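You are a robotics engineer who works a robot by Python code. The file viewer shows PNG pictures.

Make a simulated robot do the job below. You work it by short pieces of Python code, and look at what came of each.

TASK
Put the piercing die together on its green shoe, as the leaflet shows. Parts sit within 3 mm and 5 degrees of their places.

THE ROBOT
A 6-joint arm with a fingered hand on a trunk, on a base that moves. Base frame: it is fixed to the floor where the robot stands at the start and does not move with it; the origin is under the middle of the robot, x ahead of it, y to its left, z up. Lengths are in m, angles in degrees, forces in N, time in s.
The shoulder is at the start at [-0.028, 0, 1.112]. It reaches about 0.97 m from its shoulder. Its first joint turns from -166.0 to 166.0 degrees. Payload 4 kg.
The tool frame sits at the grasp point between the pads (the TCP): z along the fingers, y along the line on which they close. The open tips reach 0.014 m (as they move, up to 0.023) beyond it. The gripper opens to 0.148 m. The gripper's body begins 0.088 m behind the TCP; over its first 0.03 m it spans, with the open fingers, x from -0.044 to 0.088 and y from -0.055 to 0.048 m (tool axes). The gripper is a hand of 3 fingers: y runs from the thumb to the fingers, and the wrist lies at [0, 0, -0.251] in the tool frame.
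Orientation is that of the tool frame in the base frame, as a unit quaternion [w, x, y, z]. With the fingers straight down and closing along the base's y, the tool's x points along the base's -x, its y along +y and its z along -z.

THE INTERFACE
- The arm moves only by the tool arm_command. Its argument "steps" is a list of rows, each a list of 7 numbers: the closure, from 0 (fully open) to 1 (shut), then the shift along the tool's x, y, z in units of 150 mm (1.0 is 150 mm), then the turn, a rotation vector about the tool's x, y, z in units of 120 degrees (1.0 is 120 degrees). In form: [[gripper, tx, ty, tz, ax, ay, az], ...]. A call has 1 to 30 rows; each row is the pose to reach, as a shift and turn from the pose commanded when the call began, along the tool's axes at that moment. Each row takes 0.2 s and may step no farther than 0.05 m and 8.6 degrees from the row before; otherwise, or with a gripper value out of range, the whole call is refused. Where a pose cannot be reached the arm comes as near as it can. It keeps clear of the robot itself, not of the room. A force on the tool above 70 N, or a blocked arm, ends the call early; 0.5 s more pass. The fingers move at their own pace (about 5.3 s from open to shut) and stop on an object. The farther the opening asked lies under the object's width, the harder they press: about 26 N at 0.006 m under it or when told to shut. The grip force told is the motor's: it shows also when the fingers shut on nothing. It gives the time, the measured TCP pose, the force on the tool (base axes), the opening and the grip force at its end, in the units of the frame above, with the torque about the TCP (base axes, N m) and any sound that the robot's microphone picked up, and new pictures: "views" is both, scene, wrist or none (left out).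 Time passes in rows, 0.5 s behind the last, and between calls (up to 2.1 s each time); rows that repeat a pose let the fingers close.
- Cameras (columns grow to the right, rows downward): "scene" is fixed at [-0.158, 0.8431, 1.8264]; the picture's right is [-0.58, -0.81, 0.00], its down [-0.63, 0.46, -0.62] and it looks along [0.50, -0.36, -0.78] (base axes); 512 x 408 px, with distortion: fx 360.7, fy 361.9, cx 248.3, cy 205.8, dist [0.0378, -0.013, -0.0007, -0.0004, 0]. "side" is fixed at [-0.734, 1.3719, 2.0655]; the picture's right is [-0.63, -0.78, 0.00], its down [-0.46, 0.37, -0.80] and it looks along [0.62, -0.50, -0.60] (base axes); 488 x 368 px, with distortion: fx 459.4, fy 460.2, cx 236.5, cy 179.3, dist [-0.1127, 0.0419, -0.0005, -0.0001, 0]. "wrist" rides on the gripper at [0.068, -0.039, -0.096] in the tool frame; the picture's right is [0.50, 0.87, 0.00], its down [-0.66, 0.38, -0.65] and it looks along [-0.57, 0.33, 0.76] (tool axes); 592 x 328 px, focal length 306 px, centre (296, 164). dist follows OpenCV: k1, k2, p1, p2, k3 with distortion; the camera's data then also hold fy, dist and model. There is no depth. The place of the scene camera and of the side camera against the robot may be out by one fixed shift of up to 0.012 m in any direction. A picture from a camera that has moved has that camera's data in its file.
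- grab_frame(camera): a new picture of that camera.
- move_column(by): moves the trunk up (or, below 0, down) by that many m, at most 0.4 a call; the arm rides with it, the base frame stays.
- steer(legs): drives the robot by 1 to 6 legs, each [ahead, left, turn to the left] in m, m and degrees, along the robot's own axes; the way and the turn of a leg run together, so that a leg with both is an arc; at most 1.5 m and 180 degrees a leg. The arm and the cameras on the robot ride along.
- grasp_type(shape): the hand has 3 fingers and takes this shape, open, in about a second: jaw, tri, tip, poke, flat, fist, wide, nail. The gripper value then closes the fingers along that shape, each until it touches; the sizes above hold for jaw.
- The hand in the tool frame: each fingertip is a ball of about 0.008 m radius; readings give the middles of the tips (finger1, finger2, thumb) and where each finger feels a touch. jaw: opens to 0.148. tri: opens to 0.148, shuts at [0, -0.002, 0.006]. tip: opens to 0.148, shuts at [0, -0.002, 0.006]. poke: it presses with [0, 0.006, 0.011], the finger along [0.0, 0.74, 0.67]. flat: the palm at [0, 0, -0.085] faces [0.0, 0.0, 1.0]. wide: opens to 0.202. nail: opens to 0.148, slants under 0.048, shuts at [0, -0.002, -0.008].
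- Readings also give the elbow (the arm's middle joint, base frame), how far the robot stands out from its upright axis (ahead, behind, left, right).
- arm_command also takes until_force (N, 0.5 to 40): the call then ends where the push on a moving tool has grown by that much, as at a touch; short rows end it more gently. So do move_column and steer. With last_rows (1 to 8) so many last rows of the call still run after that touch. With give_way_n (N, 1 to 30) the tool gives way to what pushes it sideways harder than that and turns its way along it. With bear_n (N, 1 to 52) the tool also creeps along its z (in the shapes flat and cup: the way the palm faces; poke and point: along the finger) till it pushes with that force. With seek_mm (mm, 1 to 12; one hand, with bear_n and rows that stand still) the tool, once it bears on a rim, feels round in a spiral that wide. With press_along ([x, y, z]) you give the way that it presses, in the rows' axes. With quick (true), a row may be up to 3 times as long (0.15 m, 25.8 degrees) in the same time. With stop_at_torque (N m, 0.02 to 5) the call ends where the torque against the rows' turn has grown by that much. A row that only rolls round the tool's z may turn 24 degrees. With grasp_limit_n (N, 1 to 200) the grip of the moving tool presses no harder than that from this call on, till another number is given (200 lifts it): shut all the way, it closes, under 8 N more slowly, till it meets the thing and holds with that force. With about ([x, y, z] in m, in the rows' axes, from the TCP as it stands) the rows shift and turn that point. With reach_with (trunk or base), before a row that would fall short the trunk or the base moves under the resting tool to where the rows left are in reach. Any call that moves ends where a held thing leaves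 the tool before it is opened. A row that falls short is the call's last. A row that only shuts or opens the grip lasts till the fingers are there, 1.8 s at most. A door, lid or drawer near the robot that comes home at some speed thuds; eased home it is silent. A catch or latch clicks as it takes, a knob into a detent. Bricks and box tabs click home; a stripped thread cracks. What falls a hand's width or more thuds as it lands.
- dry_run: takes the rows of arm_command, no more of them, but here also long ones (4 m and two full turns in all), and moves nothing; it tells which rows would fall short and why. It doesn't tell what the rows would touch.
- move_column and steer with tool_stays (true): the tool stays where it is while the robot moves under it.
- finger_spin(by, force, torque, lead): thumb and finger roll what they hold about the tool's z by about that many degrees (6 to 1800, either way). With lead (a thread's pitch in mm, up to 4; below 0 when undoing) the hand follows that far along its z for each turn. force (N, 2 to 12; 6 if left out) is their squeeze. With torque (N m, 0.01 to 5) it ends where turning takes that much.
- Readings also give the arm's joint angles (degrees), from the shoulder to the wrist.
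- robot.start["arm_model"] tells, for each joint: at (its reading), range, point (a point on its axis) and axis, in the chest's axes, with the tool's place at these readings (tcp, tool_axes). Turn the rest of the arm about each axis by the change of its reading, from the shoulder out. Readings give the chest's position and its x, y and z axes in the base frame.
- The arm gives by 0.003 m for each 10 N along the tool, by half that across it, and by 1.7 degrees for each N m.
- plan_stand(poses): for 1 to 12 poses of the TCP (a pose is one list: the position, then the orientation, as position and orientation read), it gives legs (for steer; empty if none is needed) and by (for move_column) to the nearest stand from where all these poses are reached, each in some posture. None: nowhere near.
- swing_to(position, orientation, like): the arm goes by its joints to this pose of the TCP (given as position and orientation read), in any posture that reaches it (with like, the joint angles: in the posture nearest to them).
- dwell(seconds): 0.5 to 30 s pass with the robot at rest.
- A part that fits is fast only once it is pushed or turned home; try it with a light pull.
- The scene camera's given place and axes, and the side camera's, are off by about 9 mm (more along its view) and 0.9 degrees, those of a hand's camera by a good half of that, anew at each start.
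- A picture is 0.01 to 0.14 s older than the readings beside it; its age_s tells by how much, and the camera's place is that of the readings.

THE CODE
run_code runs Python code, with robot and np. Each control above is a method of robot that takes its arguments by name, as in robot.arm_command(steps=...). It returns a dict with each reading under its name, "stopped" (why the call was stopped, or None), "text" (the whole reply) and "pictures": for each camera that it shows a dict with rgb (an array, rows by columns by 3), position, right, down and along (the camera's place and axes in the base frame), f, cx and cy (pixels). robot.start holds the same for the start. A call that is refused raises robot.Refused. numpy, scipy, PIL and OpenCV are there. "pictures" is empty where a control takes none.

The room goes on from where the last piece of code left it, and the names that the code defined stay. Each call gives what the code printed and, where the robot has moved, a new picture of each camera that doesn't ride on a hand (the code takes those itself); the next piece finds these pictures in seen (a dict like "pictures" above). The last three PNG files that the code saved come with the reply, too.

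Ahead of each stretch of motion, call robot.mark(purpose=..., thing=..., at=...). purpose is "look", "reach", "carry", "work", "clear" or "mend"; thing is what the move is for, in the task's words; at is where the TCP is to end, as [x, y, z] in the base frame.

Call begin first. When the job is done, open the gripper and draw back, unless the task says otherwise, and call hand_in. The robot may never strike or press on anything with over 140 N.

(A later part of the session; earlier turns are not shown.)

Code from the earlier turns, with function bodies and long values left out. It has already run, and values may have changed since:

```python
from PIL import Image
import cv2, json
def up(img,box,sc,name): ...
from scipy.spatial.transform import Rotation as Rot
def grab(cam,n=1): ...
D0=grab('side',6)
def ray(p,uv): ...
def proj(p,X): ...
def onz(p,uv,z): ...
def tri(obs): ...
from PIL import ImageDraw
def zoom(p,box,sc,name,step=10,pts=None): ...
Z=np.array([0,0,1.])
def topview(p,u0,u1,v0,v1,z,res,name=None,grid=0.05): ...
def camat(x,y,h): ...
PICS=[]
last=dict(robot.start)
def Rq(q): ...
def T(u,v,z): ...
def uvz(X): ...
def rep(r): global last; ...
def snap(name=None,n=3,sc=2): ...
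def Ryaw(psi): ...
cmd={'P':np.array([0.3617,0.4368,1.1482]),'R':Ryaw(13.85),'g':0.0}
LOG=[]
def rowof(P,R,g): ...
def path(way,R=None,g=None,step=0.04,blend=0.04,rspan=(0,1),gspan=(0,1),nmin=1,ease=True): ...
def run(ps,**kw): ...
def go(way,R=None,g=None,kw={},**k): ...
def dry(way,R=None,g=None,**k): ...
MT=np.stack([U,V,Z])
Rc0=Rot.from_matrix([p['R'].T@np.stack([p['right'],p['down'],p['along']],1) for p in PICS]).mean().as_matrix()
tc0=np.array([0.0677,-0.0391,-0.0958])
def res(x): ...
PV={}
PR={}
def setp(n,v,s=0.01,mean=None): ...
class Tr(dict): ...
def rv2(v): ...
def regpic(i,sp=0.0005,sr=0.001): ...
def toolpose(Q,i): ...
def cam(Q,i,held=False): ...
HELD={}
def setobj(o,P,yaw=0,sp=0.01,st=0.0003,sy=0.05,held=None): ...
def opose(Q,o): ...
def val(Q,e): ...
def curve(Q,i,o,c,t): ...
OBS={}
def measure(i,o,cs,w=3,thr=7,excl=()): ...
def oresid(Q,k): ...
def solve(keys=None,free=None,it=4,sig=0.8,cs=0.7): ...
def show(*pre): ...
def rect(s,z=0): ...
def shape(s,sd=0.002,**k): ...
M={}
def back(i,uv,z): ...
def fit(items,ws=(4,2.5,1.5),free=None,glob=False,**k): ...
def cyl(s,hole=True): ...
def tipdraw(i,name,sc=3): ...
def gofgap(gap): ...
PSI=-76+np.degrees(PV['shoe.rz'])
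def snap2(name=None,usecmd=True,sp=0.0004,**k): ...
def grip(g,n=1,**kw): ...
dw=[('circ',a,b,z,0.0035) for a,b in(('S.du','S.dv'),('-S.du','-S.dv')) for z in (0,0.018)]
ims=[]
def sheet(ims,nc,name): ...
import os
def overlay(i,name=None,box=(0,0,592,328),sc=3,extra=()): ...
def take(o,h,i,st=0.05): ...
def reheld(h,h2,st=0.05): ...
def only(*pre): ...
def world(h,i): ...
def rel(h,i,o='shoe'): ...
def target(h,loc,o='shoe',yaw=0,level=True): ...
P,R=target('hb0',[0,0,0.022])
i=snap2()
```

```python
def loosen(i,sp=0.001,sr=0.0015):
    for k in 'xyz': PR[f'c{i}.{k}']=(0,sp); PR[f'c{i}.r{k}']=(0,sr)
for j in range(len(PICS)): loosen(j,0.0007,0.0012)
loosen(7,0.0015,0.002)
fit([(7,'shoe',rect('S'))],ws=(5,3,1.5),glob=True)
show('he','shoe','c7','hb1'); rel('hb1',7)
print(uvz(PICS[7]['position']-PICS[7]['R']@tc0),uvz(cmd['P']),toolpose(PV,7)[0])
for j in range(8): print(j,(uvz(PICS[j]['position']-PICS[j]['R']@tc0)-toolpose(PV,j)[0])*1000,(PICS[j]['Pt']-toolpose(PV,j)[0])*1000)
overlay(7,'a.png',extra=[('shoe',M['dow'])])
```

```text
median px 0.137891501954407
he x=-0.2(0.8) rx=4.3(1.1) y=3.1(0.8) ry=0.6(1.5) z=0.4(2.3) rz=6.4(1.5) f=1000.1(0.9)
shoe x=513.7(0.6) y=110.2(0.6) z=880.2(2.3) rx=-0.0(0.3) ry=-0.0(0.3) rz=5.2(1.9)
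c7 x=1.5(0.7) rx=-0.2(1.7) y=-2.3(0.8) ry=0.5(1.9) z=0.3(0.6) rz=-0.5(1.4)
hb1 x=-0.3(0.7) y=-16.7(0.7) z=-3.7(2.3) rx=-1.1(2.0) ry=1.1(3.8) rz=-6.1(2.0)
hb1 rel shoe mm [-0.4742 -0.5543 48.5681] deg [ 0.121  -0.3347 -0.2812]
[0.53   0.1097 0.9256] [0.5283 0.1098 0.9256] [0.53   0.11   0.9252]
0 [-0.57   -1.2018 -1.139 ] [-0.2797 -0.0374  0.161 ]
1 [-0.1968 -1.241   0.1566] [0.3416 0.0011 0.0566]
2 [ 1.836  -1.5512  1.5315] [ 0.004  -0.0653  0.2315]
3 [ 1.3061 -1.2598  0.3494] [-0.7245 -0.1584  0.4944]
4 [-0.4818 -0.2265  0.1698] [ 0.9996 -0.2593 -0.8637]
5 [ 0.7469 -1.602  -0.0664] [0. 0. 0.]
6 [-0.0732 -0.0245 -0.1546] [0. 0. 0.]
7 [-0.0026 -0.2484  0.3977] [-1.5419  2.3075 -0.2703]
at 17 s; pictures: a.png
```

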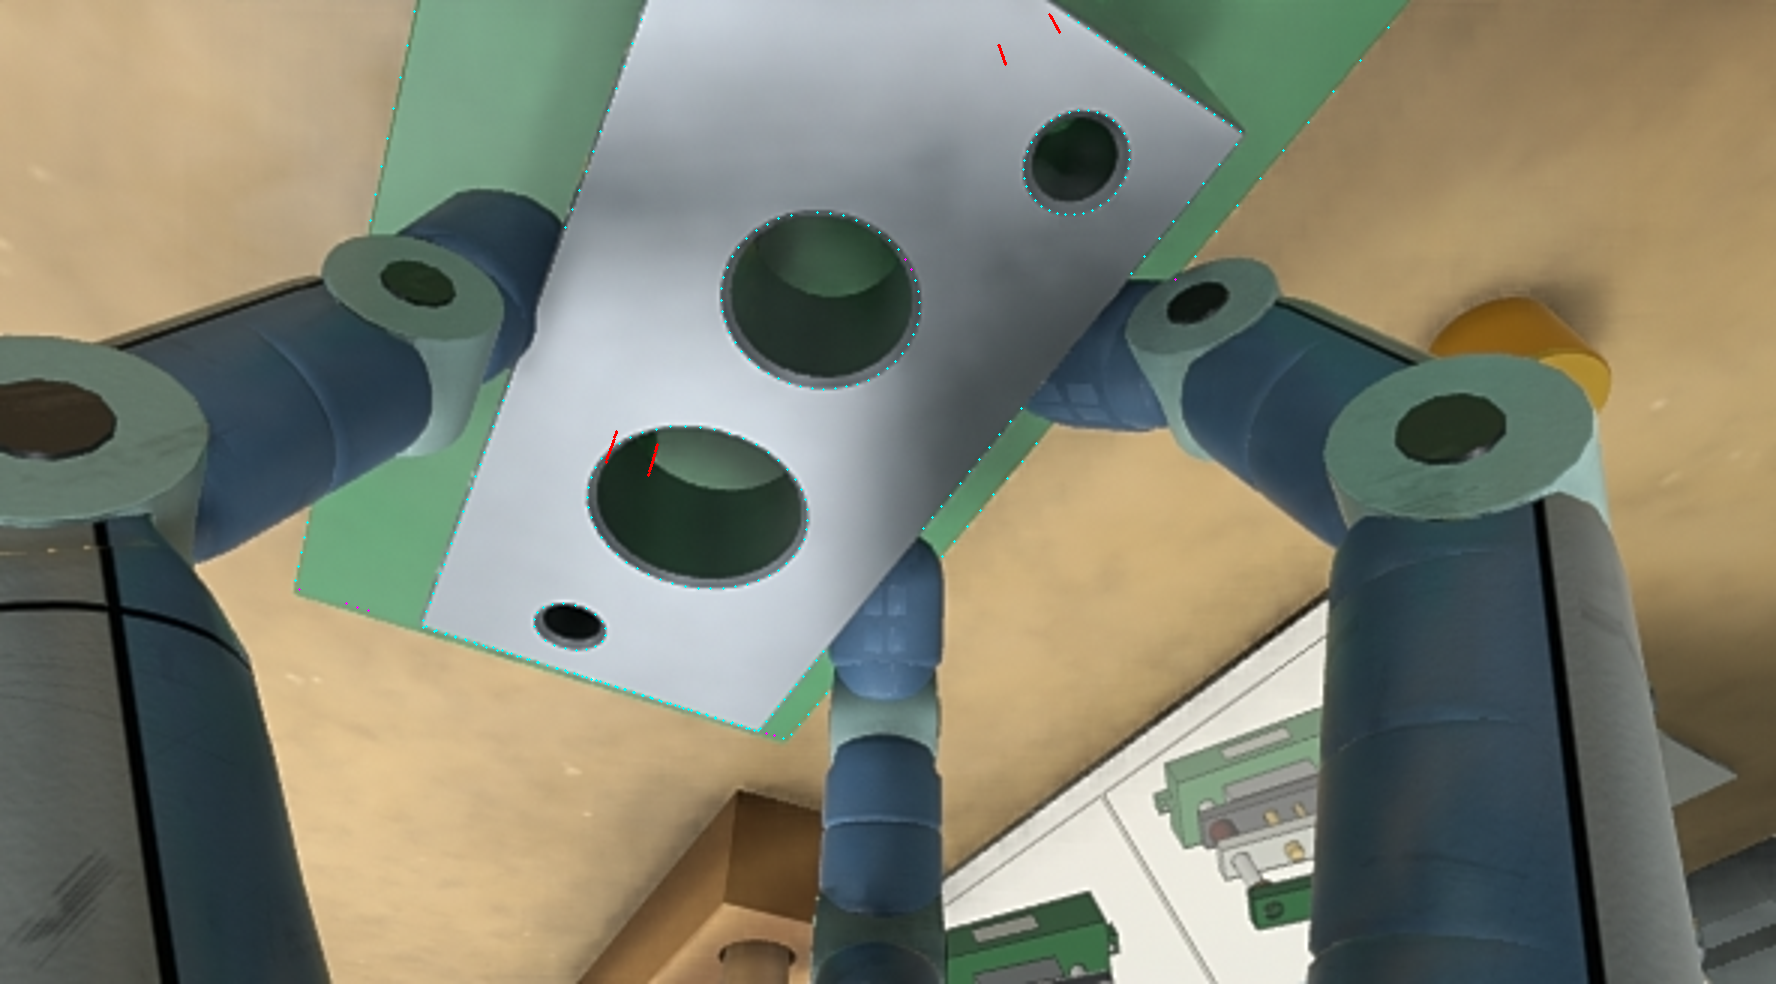

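```python
def snap2(name=None,sp=0.0008):
    p=grab('wrist',3); Rc=np.stack([p['right'],p['down'],p['along']],1)
    p['R']=Rot.from_matrix([Rc@Rc0.T,Rq(last['orientation'])]).mean().as_matrix()
    a=p['position']-p['R']@tc0; b=np.array(last['position'])
    p['P']=(a+b+cmd['P'])/3 if LOG[-1][2] and np.linalg.norm(cmd['P']-b)<0.004 else (a+b)/2
    p['tips']=np.array(last['fingertips']); p['cmd']=dict(cmd); PICS.append(p)
    i=len(PICS)-1; regpic(i,sp,0.0013)
    if name: zoom(p,(0,0,592,328),2,name,step=20)
    print('pic',i); return i
def corrected(i,P,R):
    """commanded pose that makes the true tool pose P,R, given picture i"""
    Pt,Rt=toolpose(PV,i); c=PICS[i]['cmd']
    return c['P']+P-MT.T@Pt,R@(MT.T@Rt).T@c['R']
def lin(P0,P1,R,g,step):
    n=max(1,int(np.ceil(np.linalg.norm(P1-P0)/step))); return [(P0+(P1-P0)*k/n,R,g) for k in range(1,n+1)]
P,R=corrected(7,*target('hb1',[0,0,0.022])); print(uvz(P),uvz(P-cmd['P']))
r=run([(P+0.022*Z,R,cmd['g'])]+lin(P+0.022*Z,P-0.006*Z,R,cmd['g'],0.0035),until_force=12)
i=snap2(); reheld('hb1','hb2')
fit([(i,'hb2',M['blk']),(i,'shoe',rect('S'))],ws=(6,4,2,1.5),free=only('hb2',f'c{i}')); show('hb2'); rel('hb2',i)
overlay(i,'a.png')
```

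```text
[0.5288 0.1104 0.8989] [ 0.0004  0.0006 -0.0267]
time_s: 19.9 | position: [0.488, 0.2353, 0.8978] | orientation: [0.001, 0.611, 0.791, -0.003] | wrist_force: [0.5, 0.0, -6.4] | ft_torque: [0.03, -0.14, -0.01] | finger_gap: 0.0649 | grasp_force: 26.2 | shape: jaw | fingertips: [[0.0239, 0.016, 0.0042], [-0.022, 0.016, 0.0045], [0.0004, -0.049, 0.0052]] | touch: [[0.024, 0.0109, 0.0035], [-0.0222, 0.0109, 0.0039], [0.0002, -0.0453, 0.0053]] | joint angles: [41.0, 35.8, 0.0, 92.4, 7.2, 45.7, -46.4] | joints allow a turn about the tool's z of: [220.0, -120.0] | robot x, y, heading: [0.0209, 0.4865, 13.9] | chest position: [-0.0353, 0.4747, 1.1164] | stopped in row 10: the force on the tool changed by as much as was asked; the commanded pose now lies on the row's line, as far along as the tool got
   uvz [0.5304 0.1103 0.8978] stopped stopped in row 10: the force on the tool changed by as much as was asked; the commanded pose now lies on the row's line, as far along as the tool got
   rows 10 meas-cmd mm [ 1.6301 -0.1669  4.8869] rot [-0.1793 -0.1348  0.0672] F uvz [ 0.4851 -0.121  -6.4   ]
pic 8
median px 0.14662061702368628
hb2 x=-0.2(0.0) y=-17.1(0.0) z=-4.0(0.1) rx=2.9(1.5) ry=-4.8(3.5) rz=3.4(0.9)
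hb2 rel shoe mm [ 0.0401 -0.0402 22.2826] deg [ 0.165  -0.123   0.4752]
at 20 s; pictures: scene, side, a.png
```

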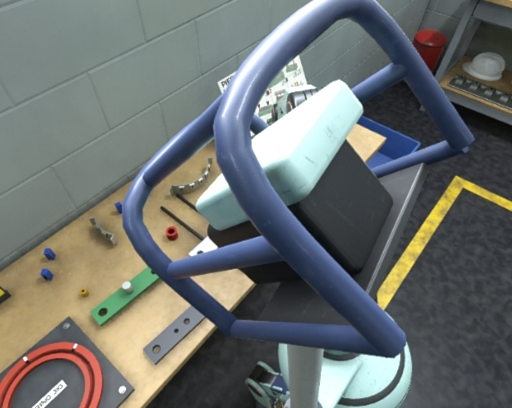

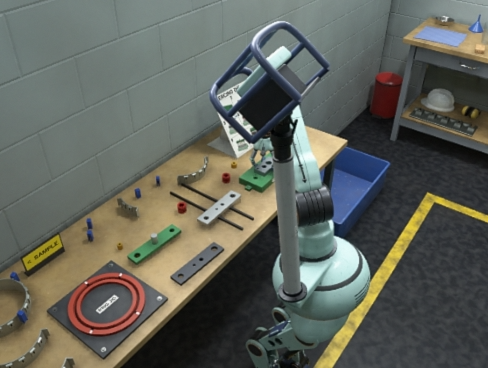

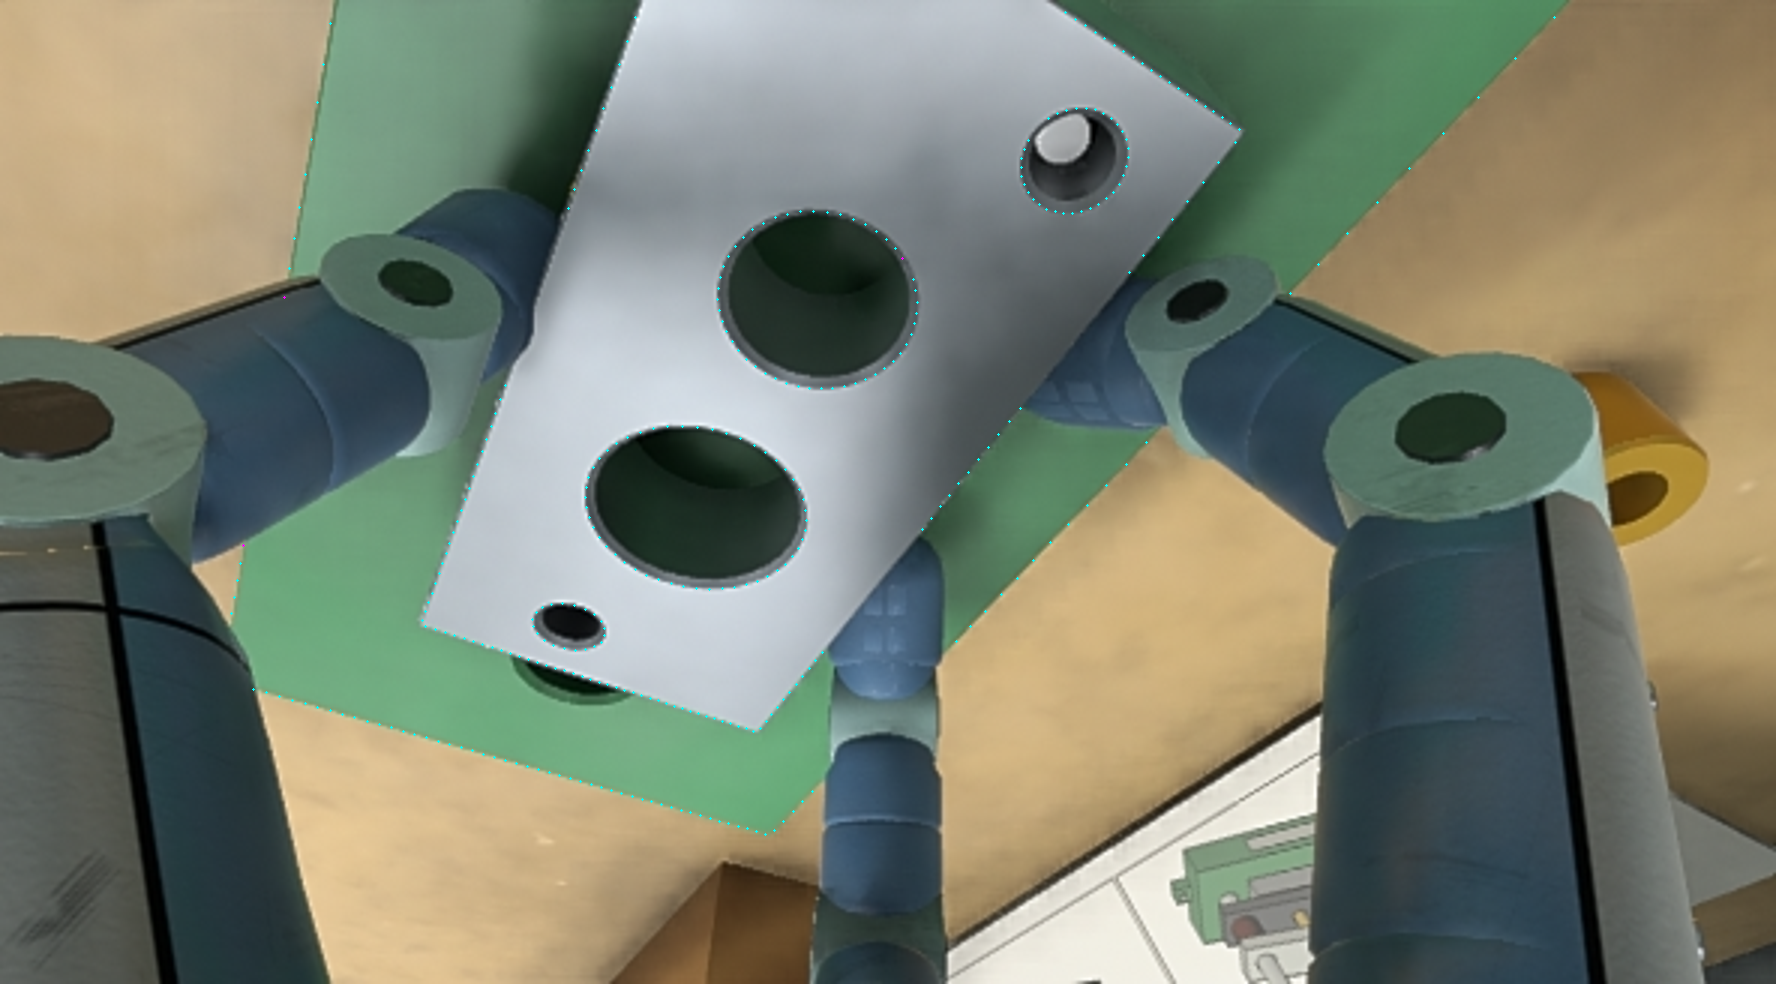

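```python
cmd['P']=P+(0.8978-P[2])*Z
import re
def run(ps,**kw):
    rows=[rowof(*p) for p in ps]; c0=(cmd['P'],cmd['R'],cmd['g'])
    r=robot.arm_command(steps=rows,**kw); rep(r)
    cmd['P'],cmd['R'],cmd['g']=ps[-1]
    free=not(r['stopped'] or 'bear_n' in kw or 'give_way_n' in kw); m=np.array(r['position'])
    if r['stopped'] and "row's line" in r['stopped'] and not('bear_n' in kw or 'give_way_n' in kw):
        k=int(re.search(r'row (\d+)',r['stopped']).group(1)); a,b=([c0]+list(ps))[k-1:k+1]; d=b[0]-a[0]
        cmd['P']=a[0]+d*((m-a[0])@d)/(d@d+1e-12); cmd['R']=b[1]; cmd['g']=b[2]
    elif not free: cmd['P']=m
    print('   rows',len(rows),'meas-cmd mm',uvz(m-cmd['P'])*1000,'rot',uvz(Rot.from_matrix(Rq(r['orientation'])@cmd['R'].T).as_rotvec(degrees=True)),'F uvz',uvz(r['wrist_force']))
    LOG.append((dict(cmd),{k:v for k,v in r.items() if k!='pictures'},free))
    return r
def rep(r):
    global last
    last=r
    print(' | '.join(l for l in r['text'].split('\n') if not l.startswith(('chest axes','stands','elbow','trunk','shape','joints allow','position','orientation'))),'| uvz',uvz(r['position']))
robot.mark(purpose='clear',thing='die block',at=list(cmd['P']+0.04*Z))
grip(0.42)
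B=T(PV['btnA.x'],PV['btnA.y'],PV['btnA.z'])
robot.mark(purpose='reach',thing='large die button',at=list(B))
go([cmd['P']+0.05*Z,B+0.075*Z,B+0.04*Z],Ryaw(PSI),gofgap(0.045),gspan=(0.3,1),blend=0.03,nmin=10)
i=snap2()
fit([(i,'btnA',M['btnA'])],ws=(8,4,2,1.5),glob=True); show('btnA','A','he',f'c{i}')
overlay(i,'a.png')
```

```text
time_s: 21.2 | wrist_force: [0.0, -0.2, 0.8] | mean force: [0.38, 0.24, -0.69] | ft_torque: [0.02, 0.03, 0.01] | finger_gap: 0.0878 | grasp_force: 0.1 | fingertips: [[0.0448, 0.0257, 0.0058], [-0.0453, 0.0255, 0.0061], [-0.0003, -0.053, 0.0057]] | touch: [[0.0443, 0.0291, 0.0151], -, -] | joint angles: [40.9, 36.0, 0.0, 92.2, 6.9, 45.9, -46.1] | robot x, y, heading: [0.0209, 0.4865, 13.9] | chest position: [-0.0357, 0.475, 1.1164] | uvz [0.5299 0.1112 0.8961]
   rows 1 meas-cmd mm [ 1.1444  0.7786 -1.7   ] rot [ 0.0904  0.078  -0.0245] F uvz [-0.0484 -0.1941  0.8   ]
time_s: 23.8 | wrist_force: [-0.4, 0.1, -1.1] | ft_torque: [0.03, 0.01, -0.03] | finger_gap: 0.0362 | grasp_force: 0.0 | fingertips: [[0.0131, 0.007, 0.0009], [-0.013, 0.0068, 0.0018], [0.0002, -0.0213, 0.0014]] | joint angles: [30.2, 45.7, 0.0, 68.4, 4.8, 58.9, -33.1] | robot x, y, heading: [0.0209, 0.4865, 13.9] | chest position: [-0.0356, 0.4749, 1.1164] | uvz [0.6634 0.1533 0.9111]
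   rows 10 meas-cmd mm [0.7774 1.6764 0.7459] rot [ 0.    -0.     0.257] F uvz [-0.3639  0.1938 -1.1   ]
pic 9
median px 0.13695447894470925
btnA x=662.1(0.6) y=151.2(0.6) z=870.4(2.3) rx=0.0(0.3) ry=0.0(0.3) rz=0.1(50.0)
A r=13.4(0.2) ri=6.0(0.5) h=20.6(0.6)
he x=0.4(0.7) rx=4.4(1.0) y=3.2(0.7) ry=-0.2(1.3) z=0.4(2.2) rz=7.5(1.3) f=1000.2(0.9)
c9 x=0.8(0.5) rx=0.1(1.3) y=0.8(0.6) ry=-0.1(1.3) z=-0.3(0.7) rz=0.0(1.3)
at 24 s; pictures: scene, side, a.png
```

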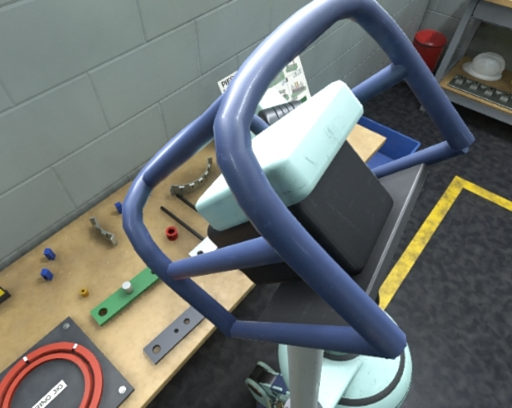

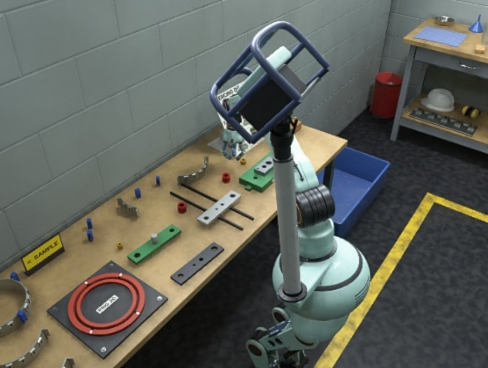

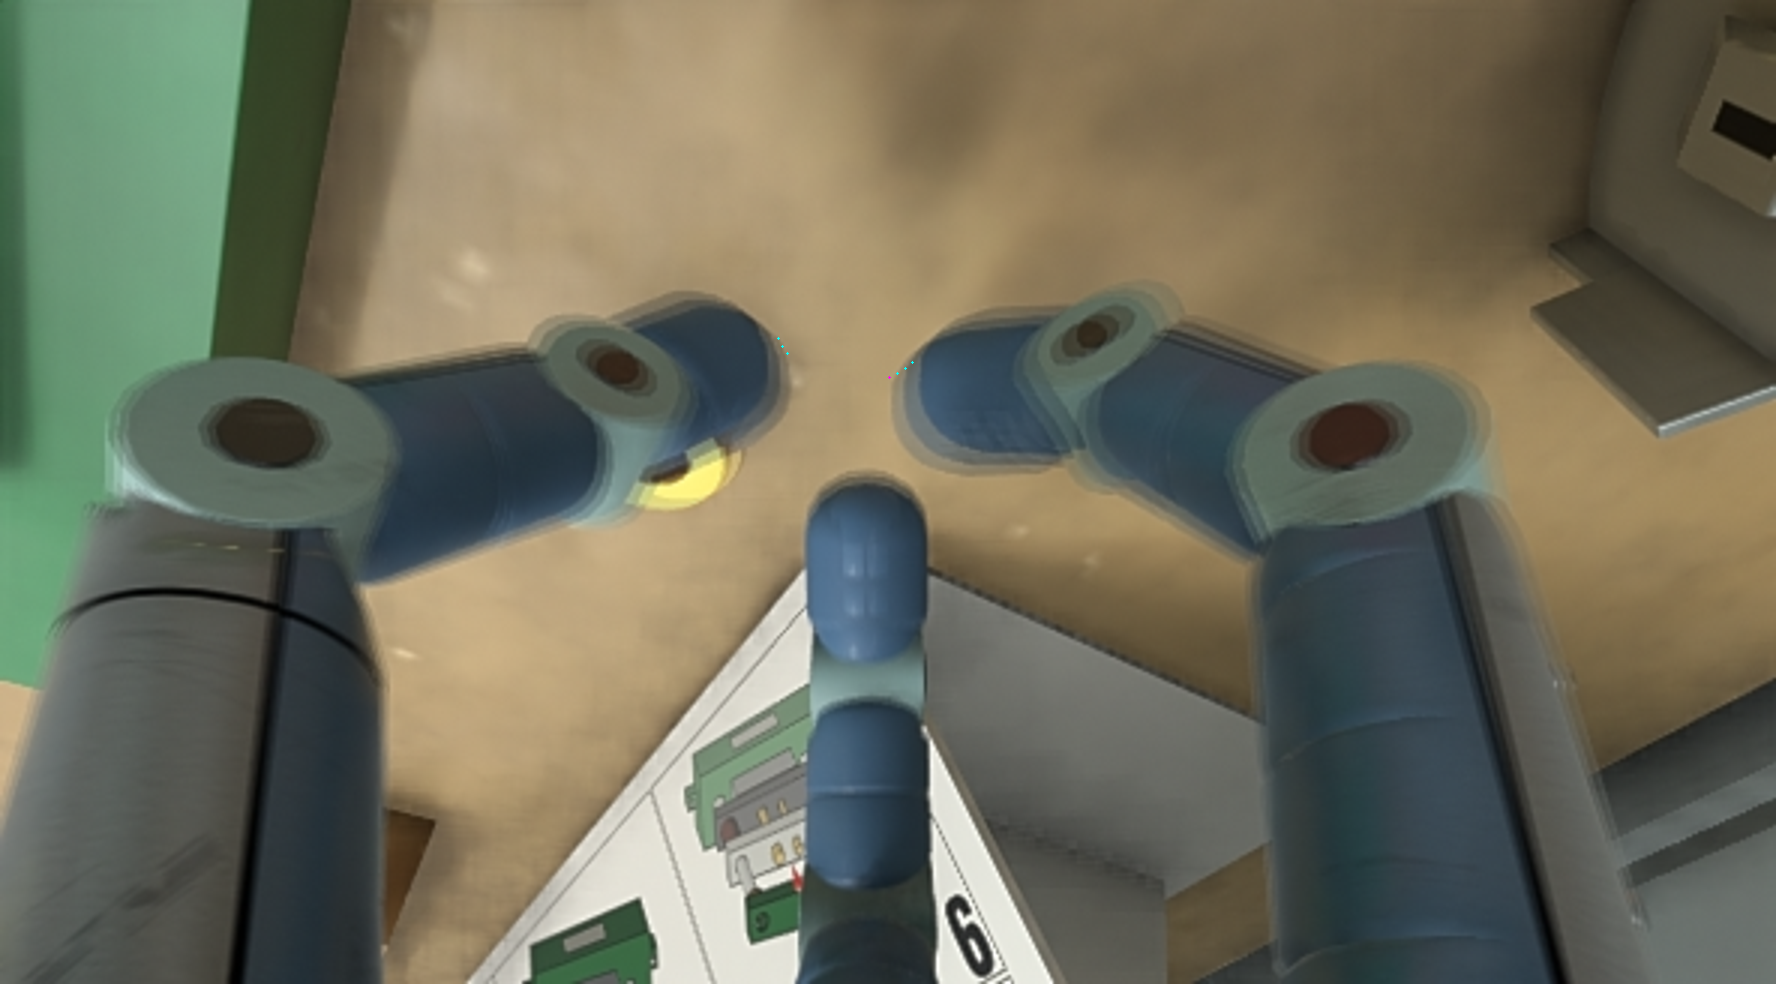

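```python
for k in list(OBS):
    if k[0]==9: del OBS[k]
solve()
g=robot.grab_frame(camera='wrist'); print(g['text']); p=g['pictures']['wrist']; print(uvz(p['position']))
zoom(p,(0,0,592,328),3,'a.png',step=20)
d=grab('side',3); zoom(d,(190,100,300,210),8,'b.png'); zoom(D0,(190,100,300,210),8,'c.png')
```

```text
taken
[0.6242 0.2196 1.0074]
at 24 s; pictures: a.png, b.png, c.png
```

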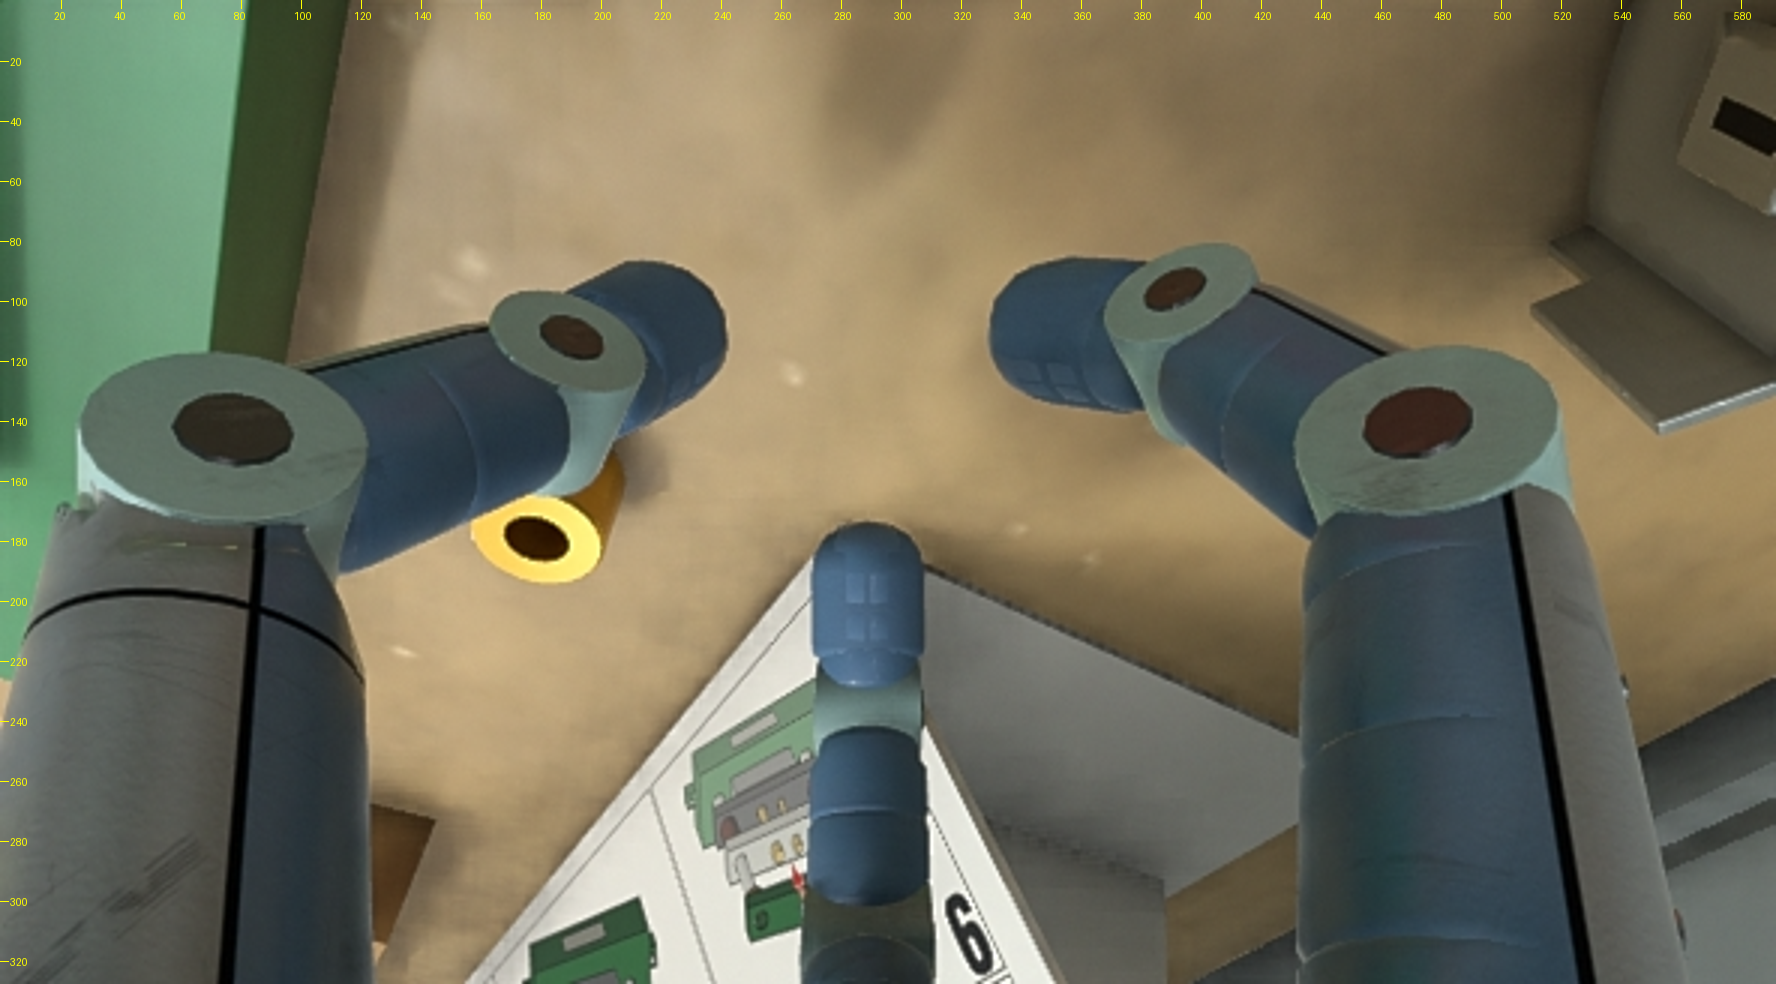

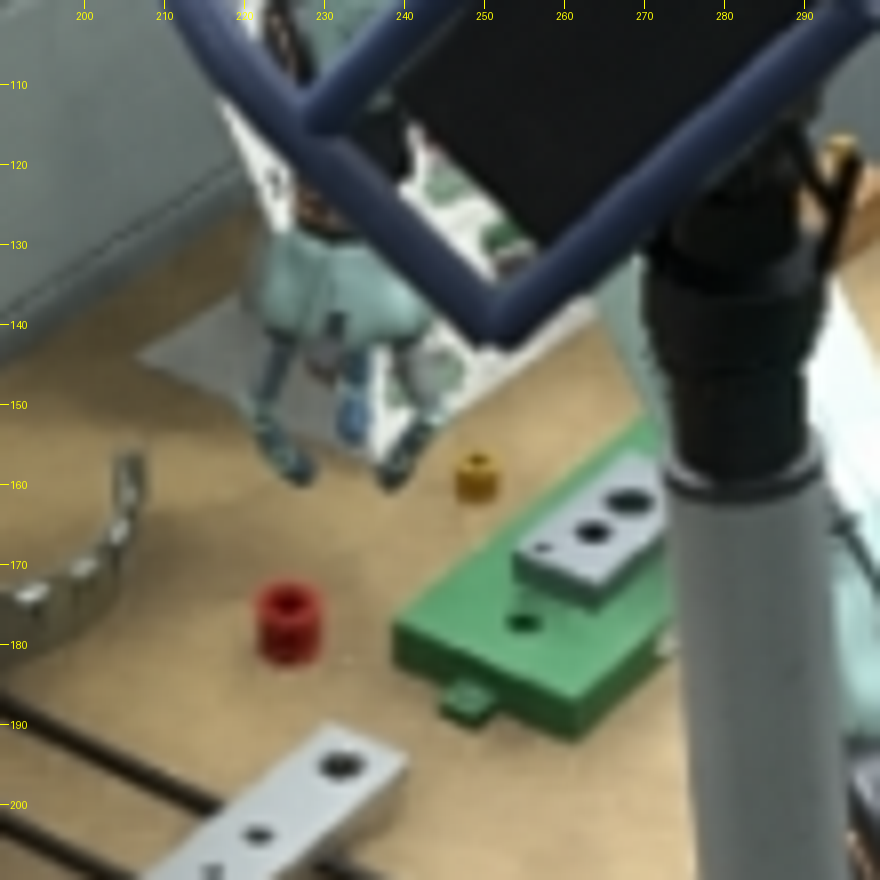

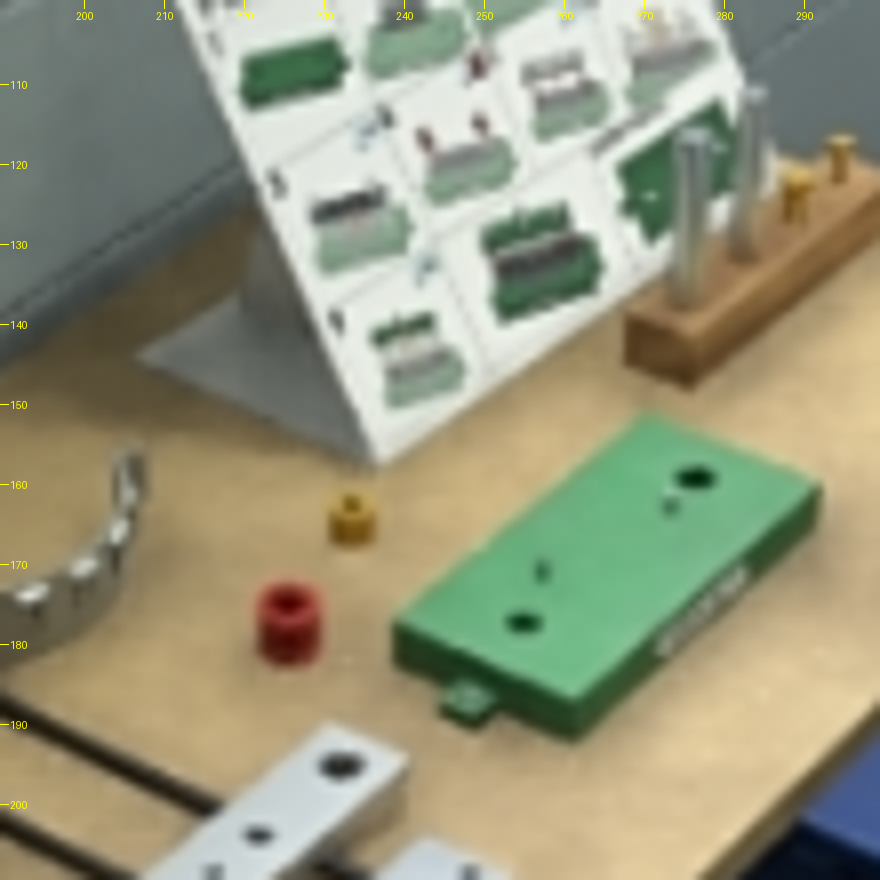

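```python
def grab(cam,n=1):
    """pictures of a scene at rest: wait till two in a row agree"""
    ps=[robot.grab_frame(camera=cam)['pictures'][cam]]
    for k in range(12):
        q=robot.grab_frame(camera=cam)['pictures'][cam]
        a,b=[cv2.GaussianBlur(x['rgb'].astype(np.float32),(0,0),1) for x in (q,ps[-1])]
        if (abs(a-b*a.mean()/b.mean()).max(2)>14).sum()>15: ps=[]
        ps.append(q)
        if len(ps)>=n: break
    p=dict(ps[-1]); p['rgb']=np.mean([q['rgb'].astype(float) for q in ps],0).round().astype(np.uint8); return p
i=snap2()
X=back(i,(178,179),PV['btnA.z']); print(X)
setobj('btnA2',X); PR['btnA2.z']=(PV['btnA.z'],0.0005)
farbot=('line','S.a','-S.b','-S.h','S.a','S.b','-S.h')
fit([(i,'btnA2',M['btnA']),(i,'shoe',[rect('S')[0],farbot])],ws=(4,2,1.5),glob=True,excl=[(160,90,203,165),(0,112,125,328)]); show('btnA2','A','he',f'c{i}')
overlay(i,'a.png',(140,130,240,210),10)
overlay(8,'b.png',(492,110,592,190),10)
```

```text
pic 10
[0.63   0.0724 0.8702]
median px 0.13715395037935943
btnA2 x=630.6(0.6) y=71.5(1.9) z=870.1(0.5) rx=0.0(0.3) ry=-0.0(0.3) rz=-0.1(50.0)
A r=13.1(0.2) ri=6.4(0.1) h=21.0(0.5)
he x=-0.0(0.7) rx=4.6(1.0) y=3.2(0.7) ry=0.0(1.3) z=-0.7(1.6) rz=6.5(1.3) f=999.9(0.9)
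c10 x=0.2(0.5) rx=-0.2(1.3) y=0.0(0.8) ry=0.4(1.3) z=-0.4(0.7) rz=-0.1(1.2)
at 24 s; pictures: a.png, b.png
```

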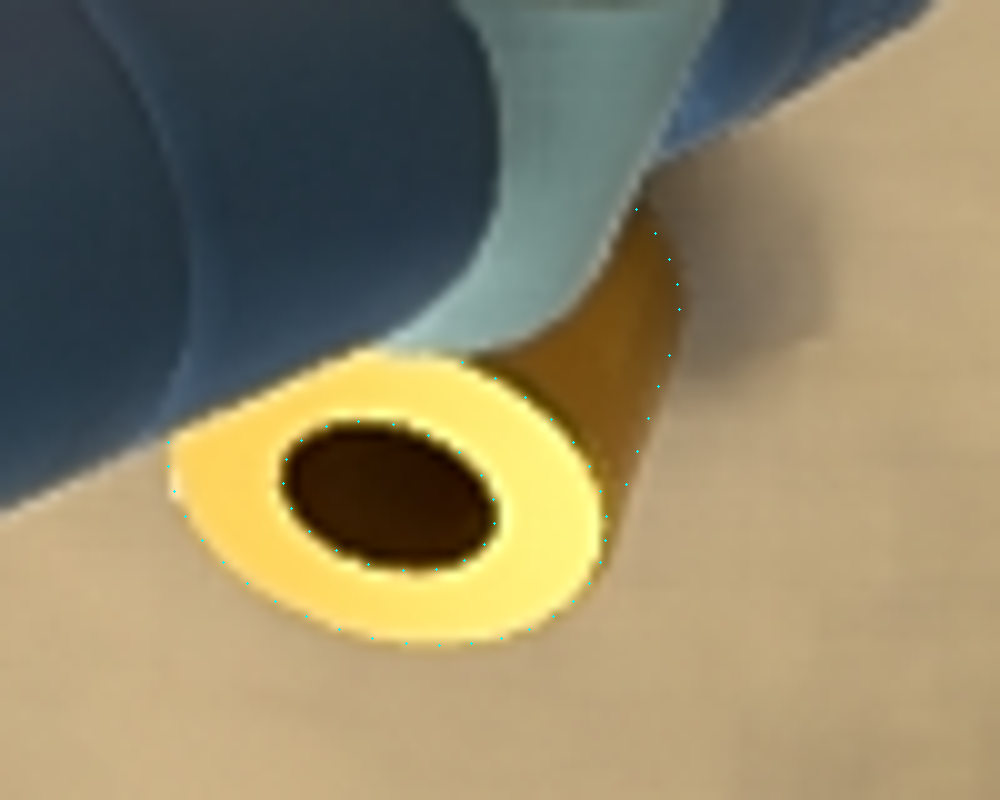

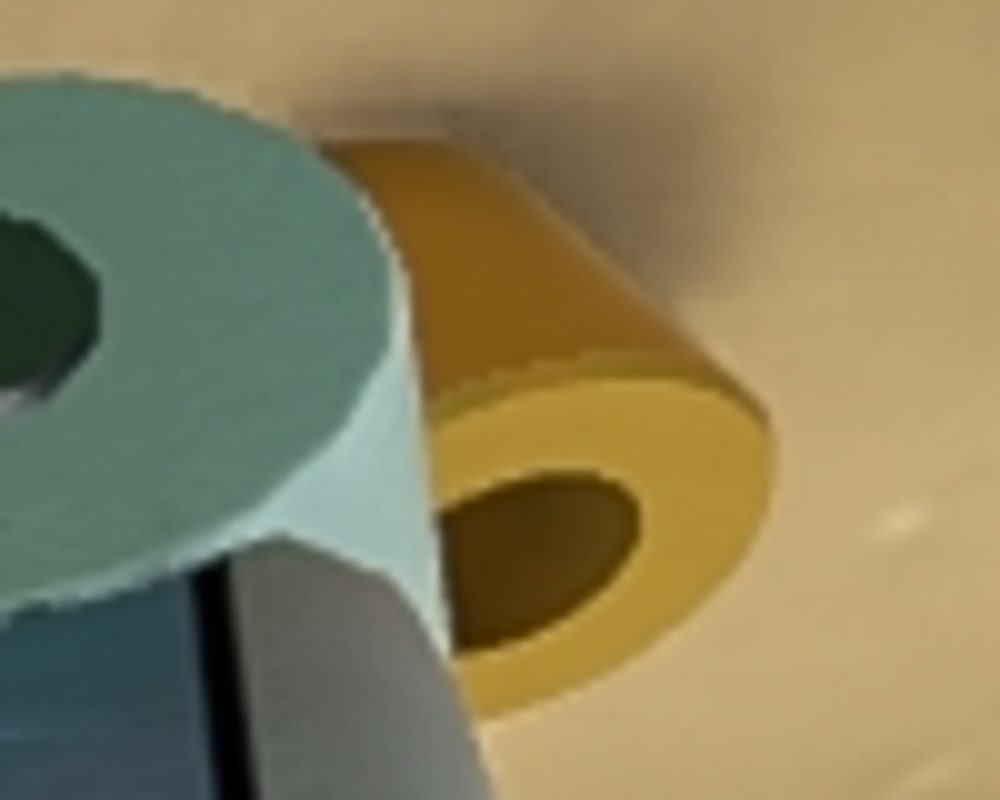

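```python
AL={'btnA2.z':'btnA.z','sprB.z':'sprA.z'}
def opose(Q,o):
    R=rv2([Q[o+'.rx'],Q[o+'.ry'],0])@rv2([0,0,Q[o+'.rz']])
    if o in HELD: R=HELD[o]@R
    return np.array([Q[AL.get(f'{o}.{k}',f'{o}.{k}')] for k in 'xyz']),R
shape('A',rt=12.4)
def cyl2(s): return [('circ',0,0,0,s+'.rt'),('near',0,0,'-'+s+'.h',s+'.r'),('sil',0,0,-0.002,'-'+s+'.h',s+'.r',1),('sil',0,0,-0.002,'-'+s+'.h',s+'.r',-1),('circ',0,0,0,s+'.ri')]
for k in list(OBS):
    if k[1] in('btnA','btnA2') and k[2]==('circ',0,0,0,'A.r'): OBS[(k[0],k[1],('circ',0,0,0,'A.rt'))]=OBS.pop(k)
M['btnA']=cyl2('A')
fit([(8,'shoe',rect('S')),(8,'hb2',M['blk'])],ws=(1.5,),glob=True); show('btnA2','btnA','A','he','shoe')
B=MT.T@opose(PV,'btnA2')[0]
robot.mark(purpose='reach',thing='large die button',at=list(B+0.002*Z))
go([B+0.036*Z,B+0.002*Z],step=0.025,blend=0.02)
i=snap2()
fit([(i,'btnA2',M['btnA'])],ws=(6,3,2,1.5),glob=True); show('btnA2','btnA','A','he',f'c{i}')
print('button - tcp',(opose(PV,'btnA2')[0]-toolpose(PV,i)[0])*1000)
overlay(i,'a.png')
```

```text
median px 0.13498910850680118
btnA2 x=630.5(0.6) y=73.0(1.3) z=870.1(0.5) rx=0.0(0.3) ry=-0.0(0.3) rz=0.0(50.0)
btnA x=662.5(0.6) y=151.4(0.6) z=870.5(2.4) rx=-0.0(0.3) ry=-0.0(0.3) rz=0.0(50.0)
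A r=13.3(0.2) ri=6.3(0.1) h=20.7(0.5) rt=12.8(0.1)
he x=-0.1(0.7) rx=4.6(1.0) y=3.2(0.7) ry=0.2(1.3) z=0.2(2.3) rz=6.6(1.3) f=999.9(0.9)
shoe x=513.5(0.5) y=110.0(0.5) z=880.4(2.3) rx=-0.0(0.3) ry=-0.0(0.3) rz=5.2(1.7)
time_s: 25.5 | wrist_force: [0.9, -0.5, 1.0] | ft_torque: [-0.01, 0.01, -0.01] | finger_gap: 0.0421 | grasp_force: 0.0 | fingertips: [[0.0257, 0.0147, 0.0055], [-0.0254, 0.0142, 0.0067], [-0.0005, -0.0294, 0.0063]] | joint angles: [37.6, 52.5, 0.0, 62.3, 5.9, 58.8, -41.0] | robot x, y, heading: [0.0209, 0.4865, 13.9] | chest position: [-0.0356, 0.4748, 1.1164] | uvz [0.6319 0.0725 0.8729]
   rows 6 meas-cmd mm [ 1.4521 -0.5099  0.3828] rot [0.0193 0.1609 0.257 ] F uvz [ 0.7523 -0.7029  1.    ]
pic 11
median px 0.13565518528242057
btnA2 x=630.3(0.6) y=73.5(1.0) z=870.1(0.5) rx=0.0(0.3) ry=-0.0(0.3) rz=0.0(50.0)
btnA x=662.5(0.6) y=151.4(0.6) z=870.6(2.3) rx=-0.0(0.3) ry=-0.0(0.3) rz=0.0(50.0)
A r=13.3(0.1) ri=6.4(0.1) h=20.9(0.3) rt=12.7(0.1)
he x=-0.0(0.7) rx=4.6(1.0) y=3.3(0.6) ry=-0.1(1.3) z=0.3(2.3) rz=6.7(1.3) f=999.9(0.9)
c11 x=0.4(0.5) rx=-0.2(1.3) y=-0.2(0.6) ry=0.2(1.3) z=0.1(0.6) rz=-0.0(1.3)
button - tcp [-1.5236  1.5661 -2.671 ]
at 26 s; pictures: scene, side, a.png
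```

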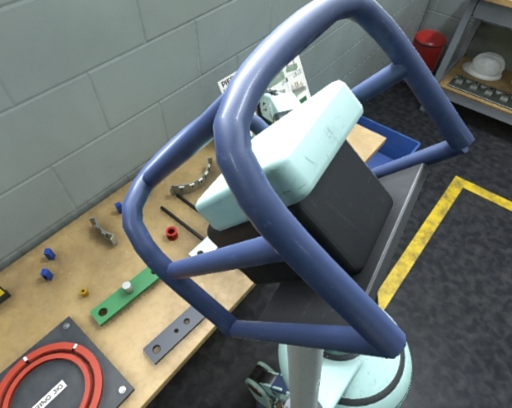

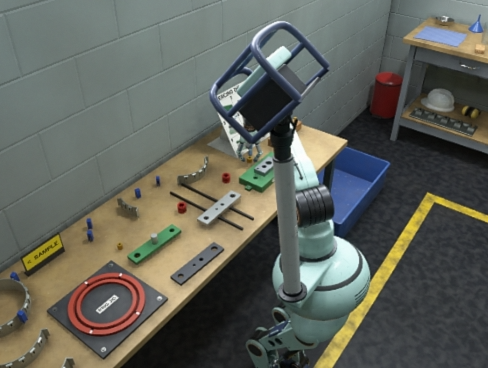

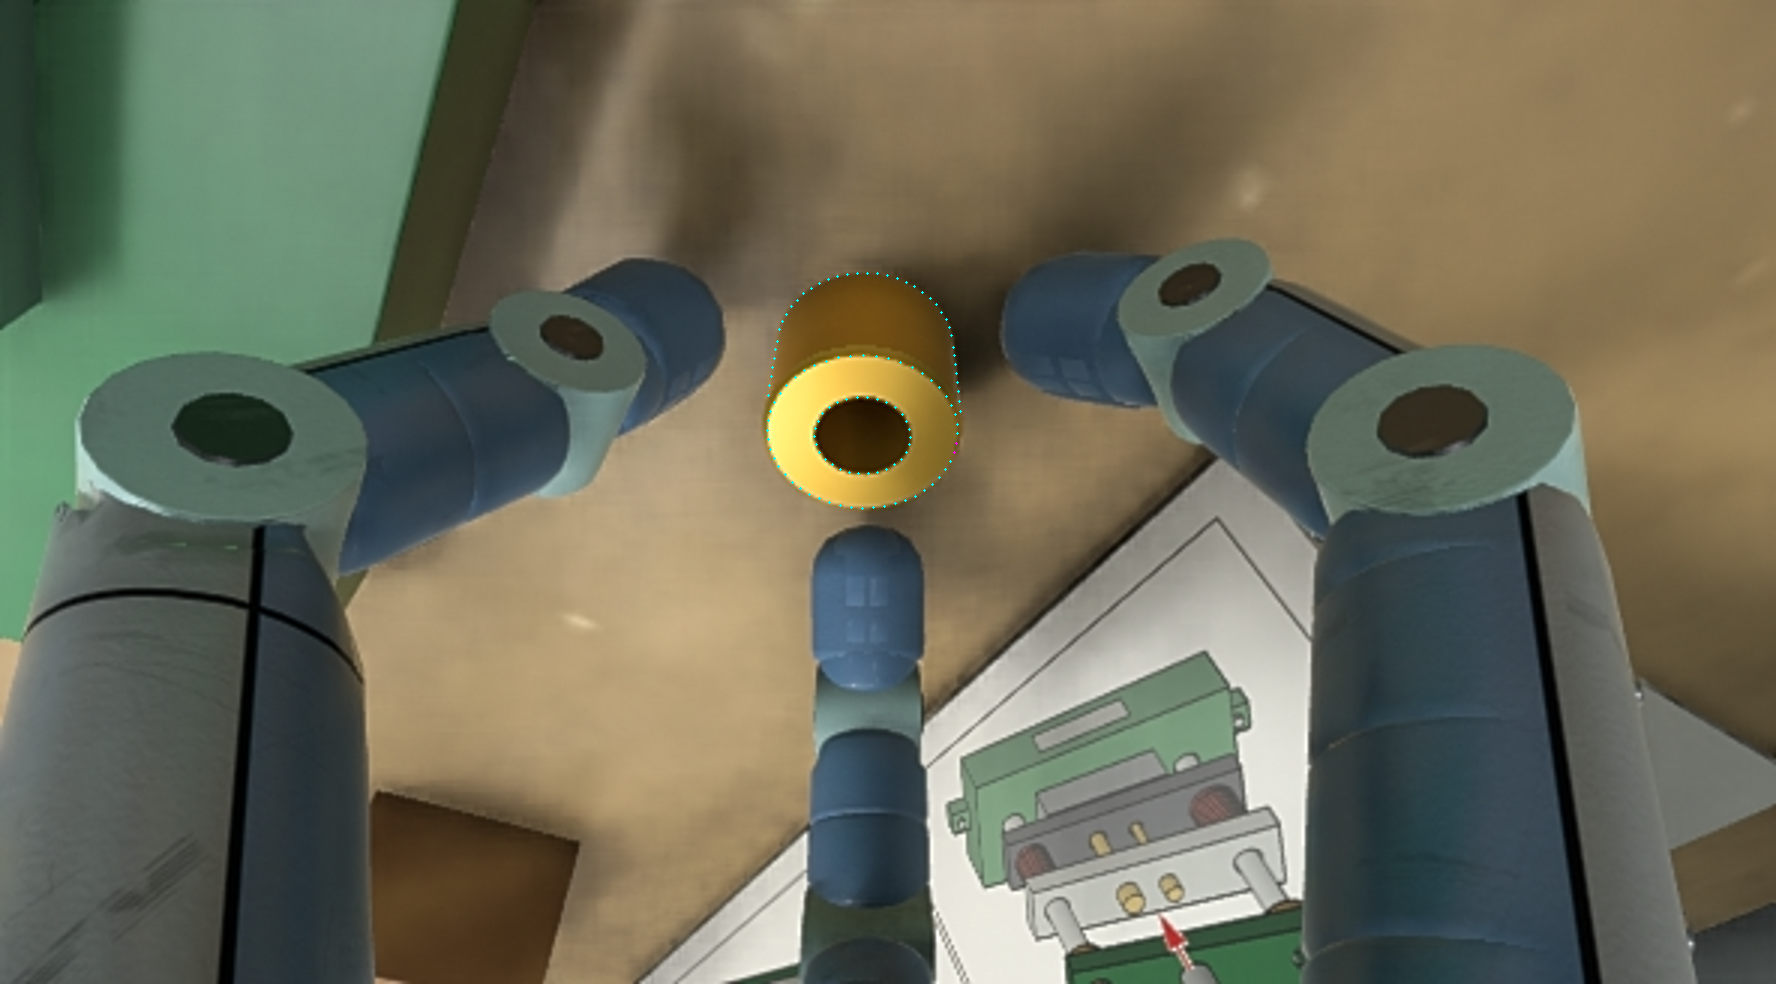

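```python
Pn=cmd['P']+T(-0.0013,0.0015,-0.003)
run([(Pn,cmd['R'],gofgap(0.04)),(Pn,cmd['R'],gofgap(0.016)),(Pn,cmd['R'],gofgap(0.016))],grasp_limit_n=12)
i=snap2(); take('btnA2','ha0',i)
fit([(i,'ha0',M['btnA'])],ws=(6,3,2,1.5),free=only('ha0')); show('ha0')
overlay(i,'a.png',(200,60,380,200),6)
```

```text
time_s: 26.8 | wrist_force: [0.0, 0.0, 0.5] | mean force: [-0.21, 0.18, 0.5] | ft_torque: [-0.01, 0.01, 0.01] | finger_gap: 0.0278 | grasp_force: 8.3 | fingertips: [[0.0173, 0.009, 0.0043], [-0.016, 0.0097, 0.0051], [0.0001, -0.0189, 0.0048]] | touch: [[0.012, 0.007, 0.0034], [-0.0108, 0.0063, 0.0048], [0.0004, -0.0128, 0.005]] | joint angles: [37.5, 52.4, 0.0, 63.2, 5.9, 57.9, -41.0] | robot x, y, heading: [0.0209, 0.4865, 13.9] | chest position: [-0.0356, 0.4749, 1.1164] | uvz [0.63   0.0743 0.869 ]
   rows 3 meas-cmd mm [ 0.835  -0.1921 -0.5172] rot [ 0.    -0.     0.257] F uvz [0.  0.  0.5]
pic 12
median px 0.10628684418223291
ha0 x=0.6(0.2) y=-0.5(0.1) z=-2.3(0.3) rx=-3.3(7.4) ry=-6.5(8.8) rz=0.0(50.0)
at 27 s; pictures: scene, side, a.png
```

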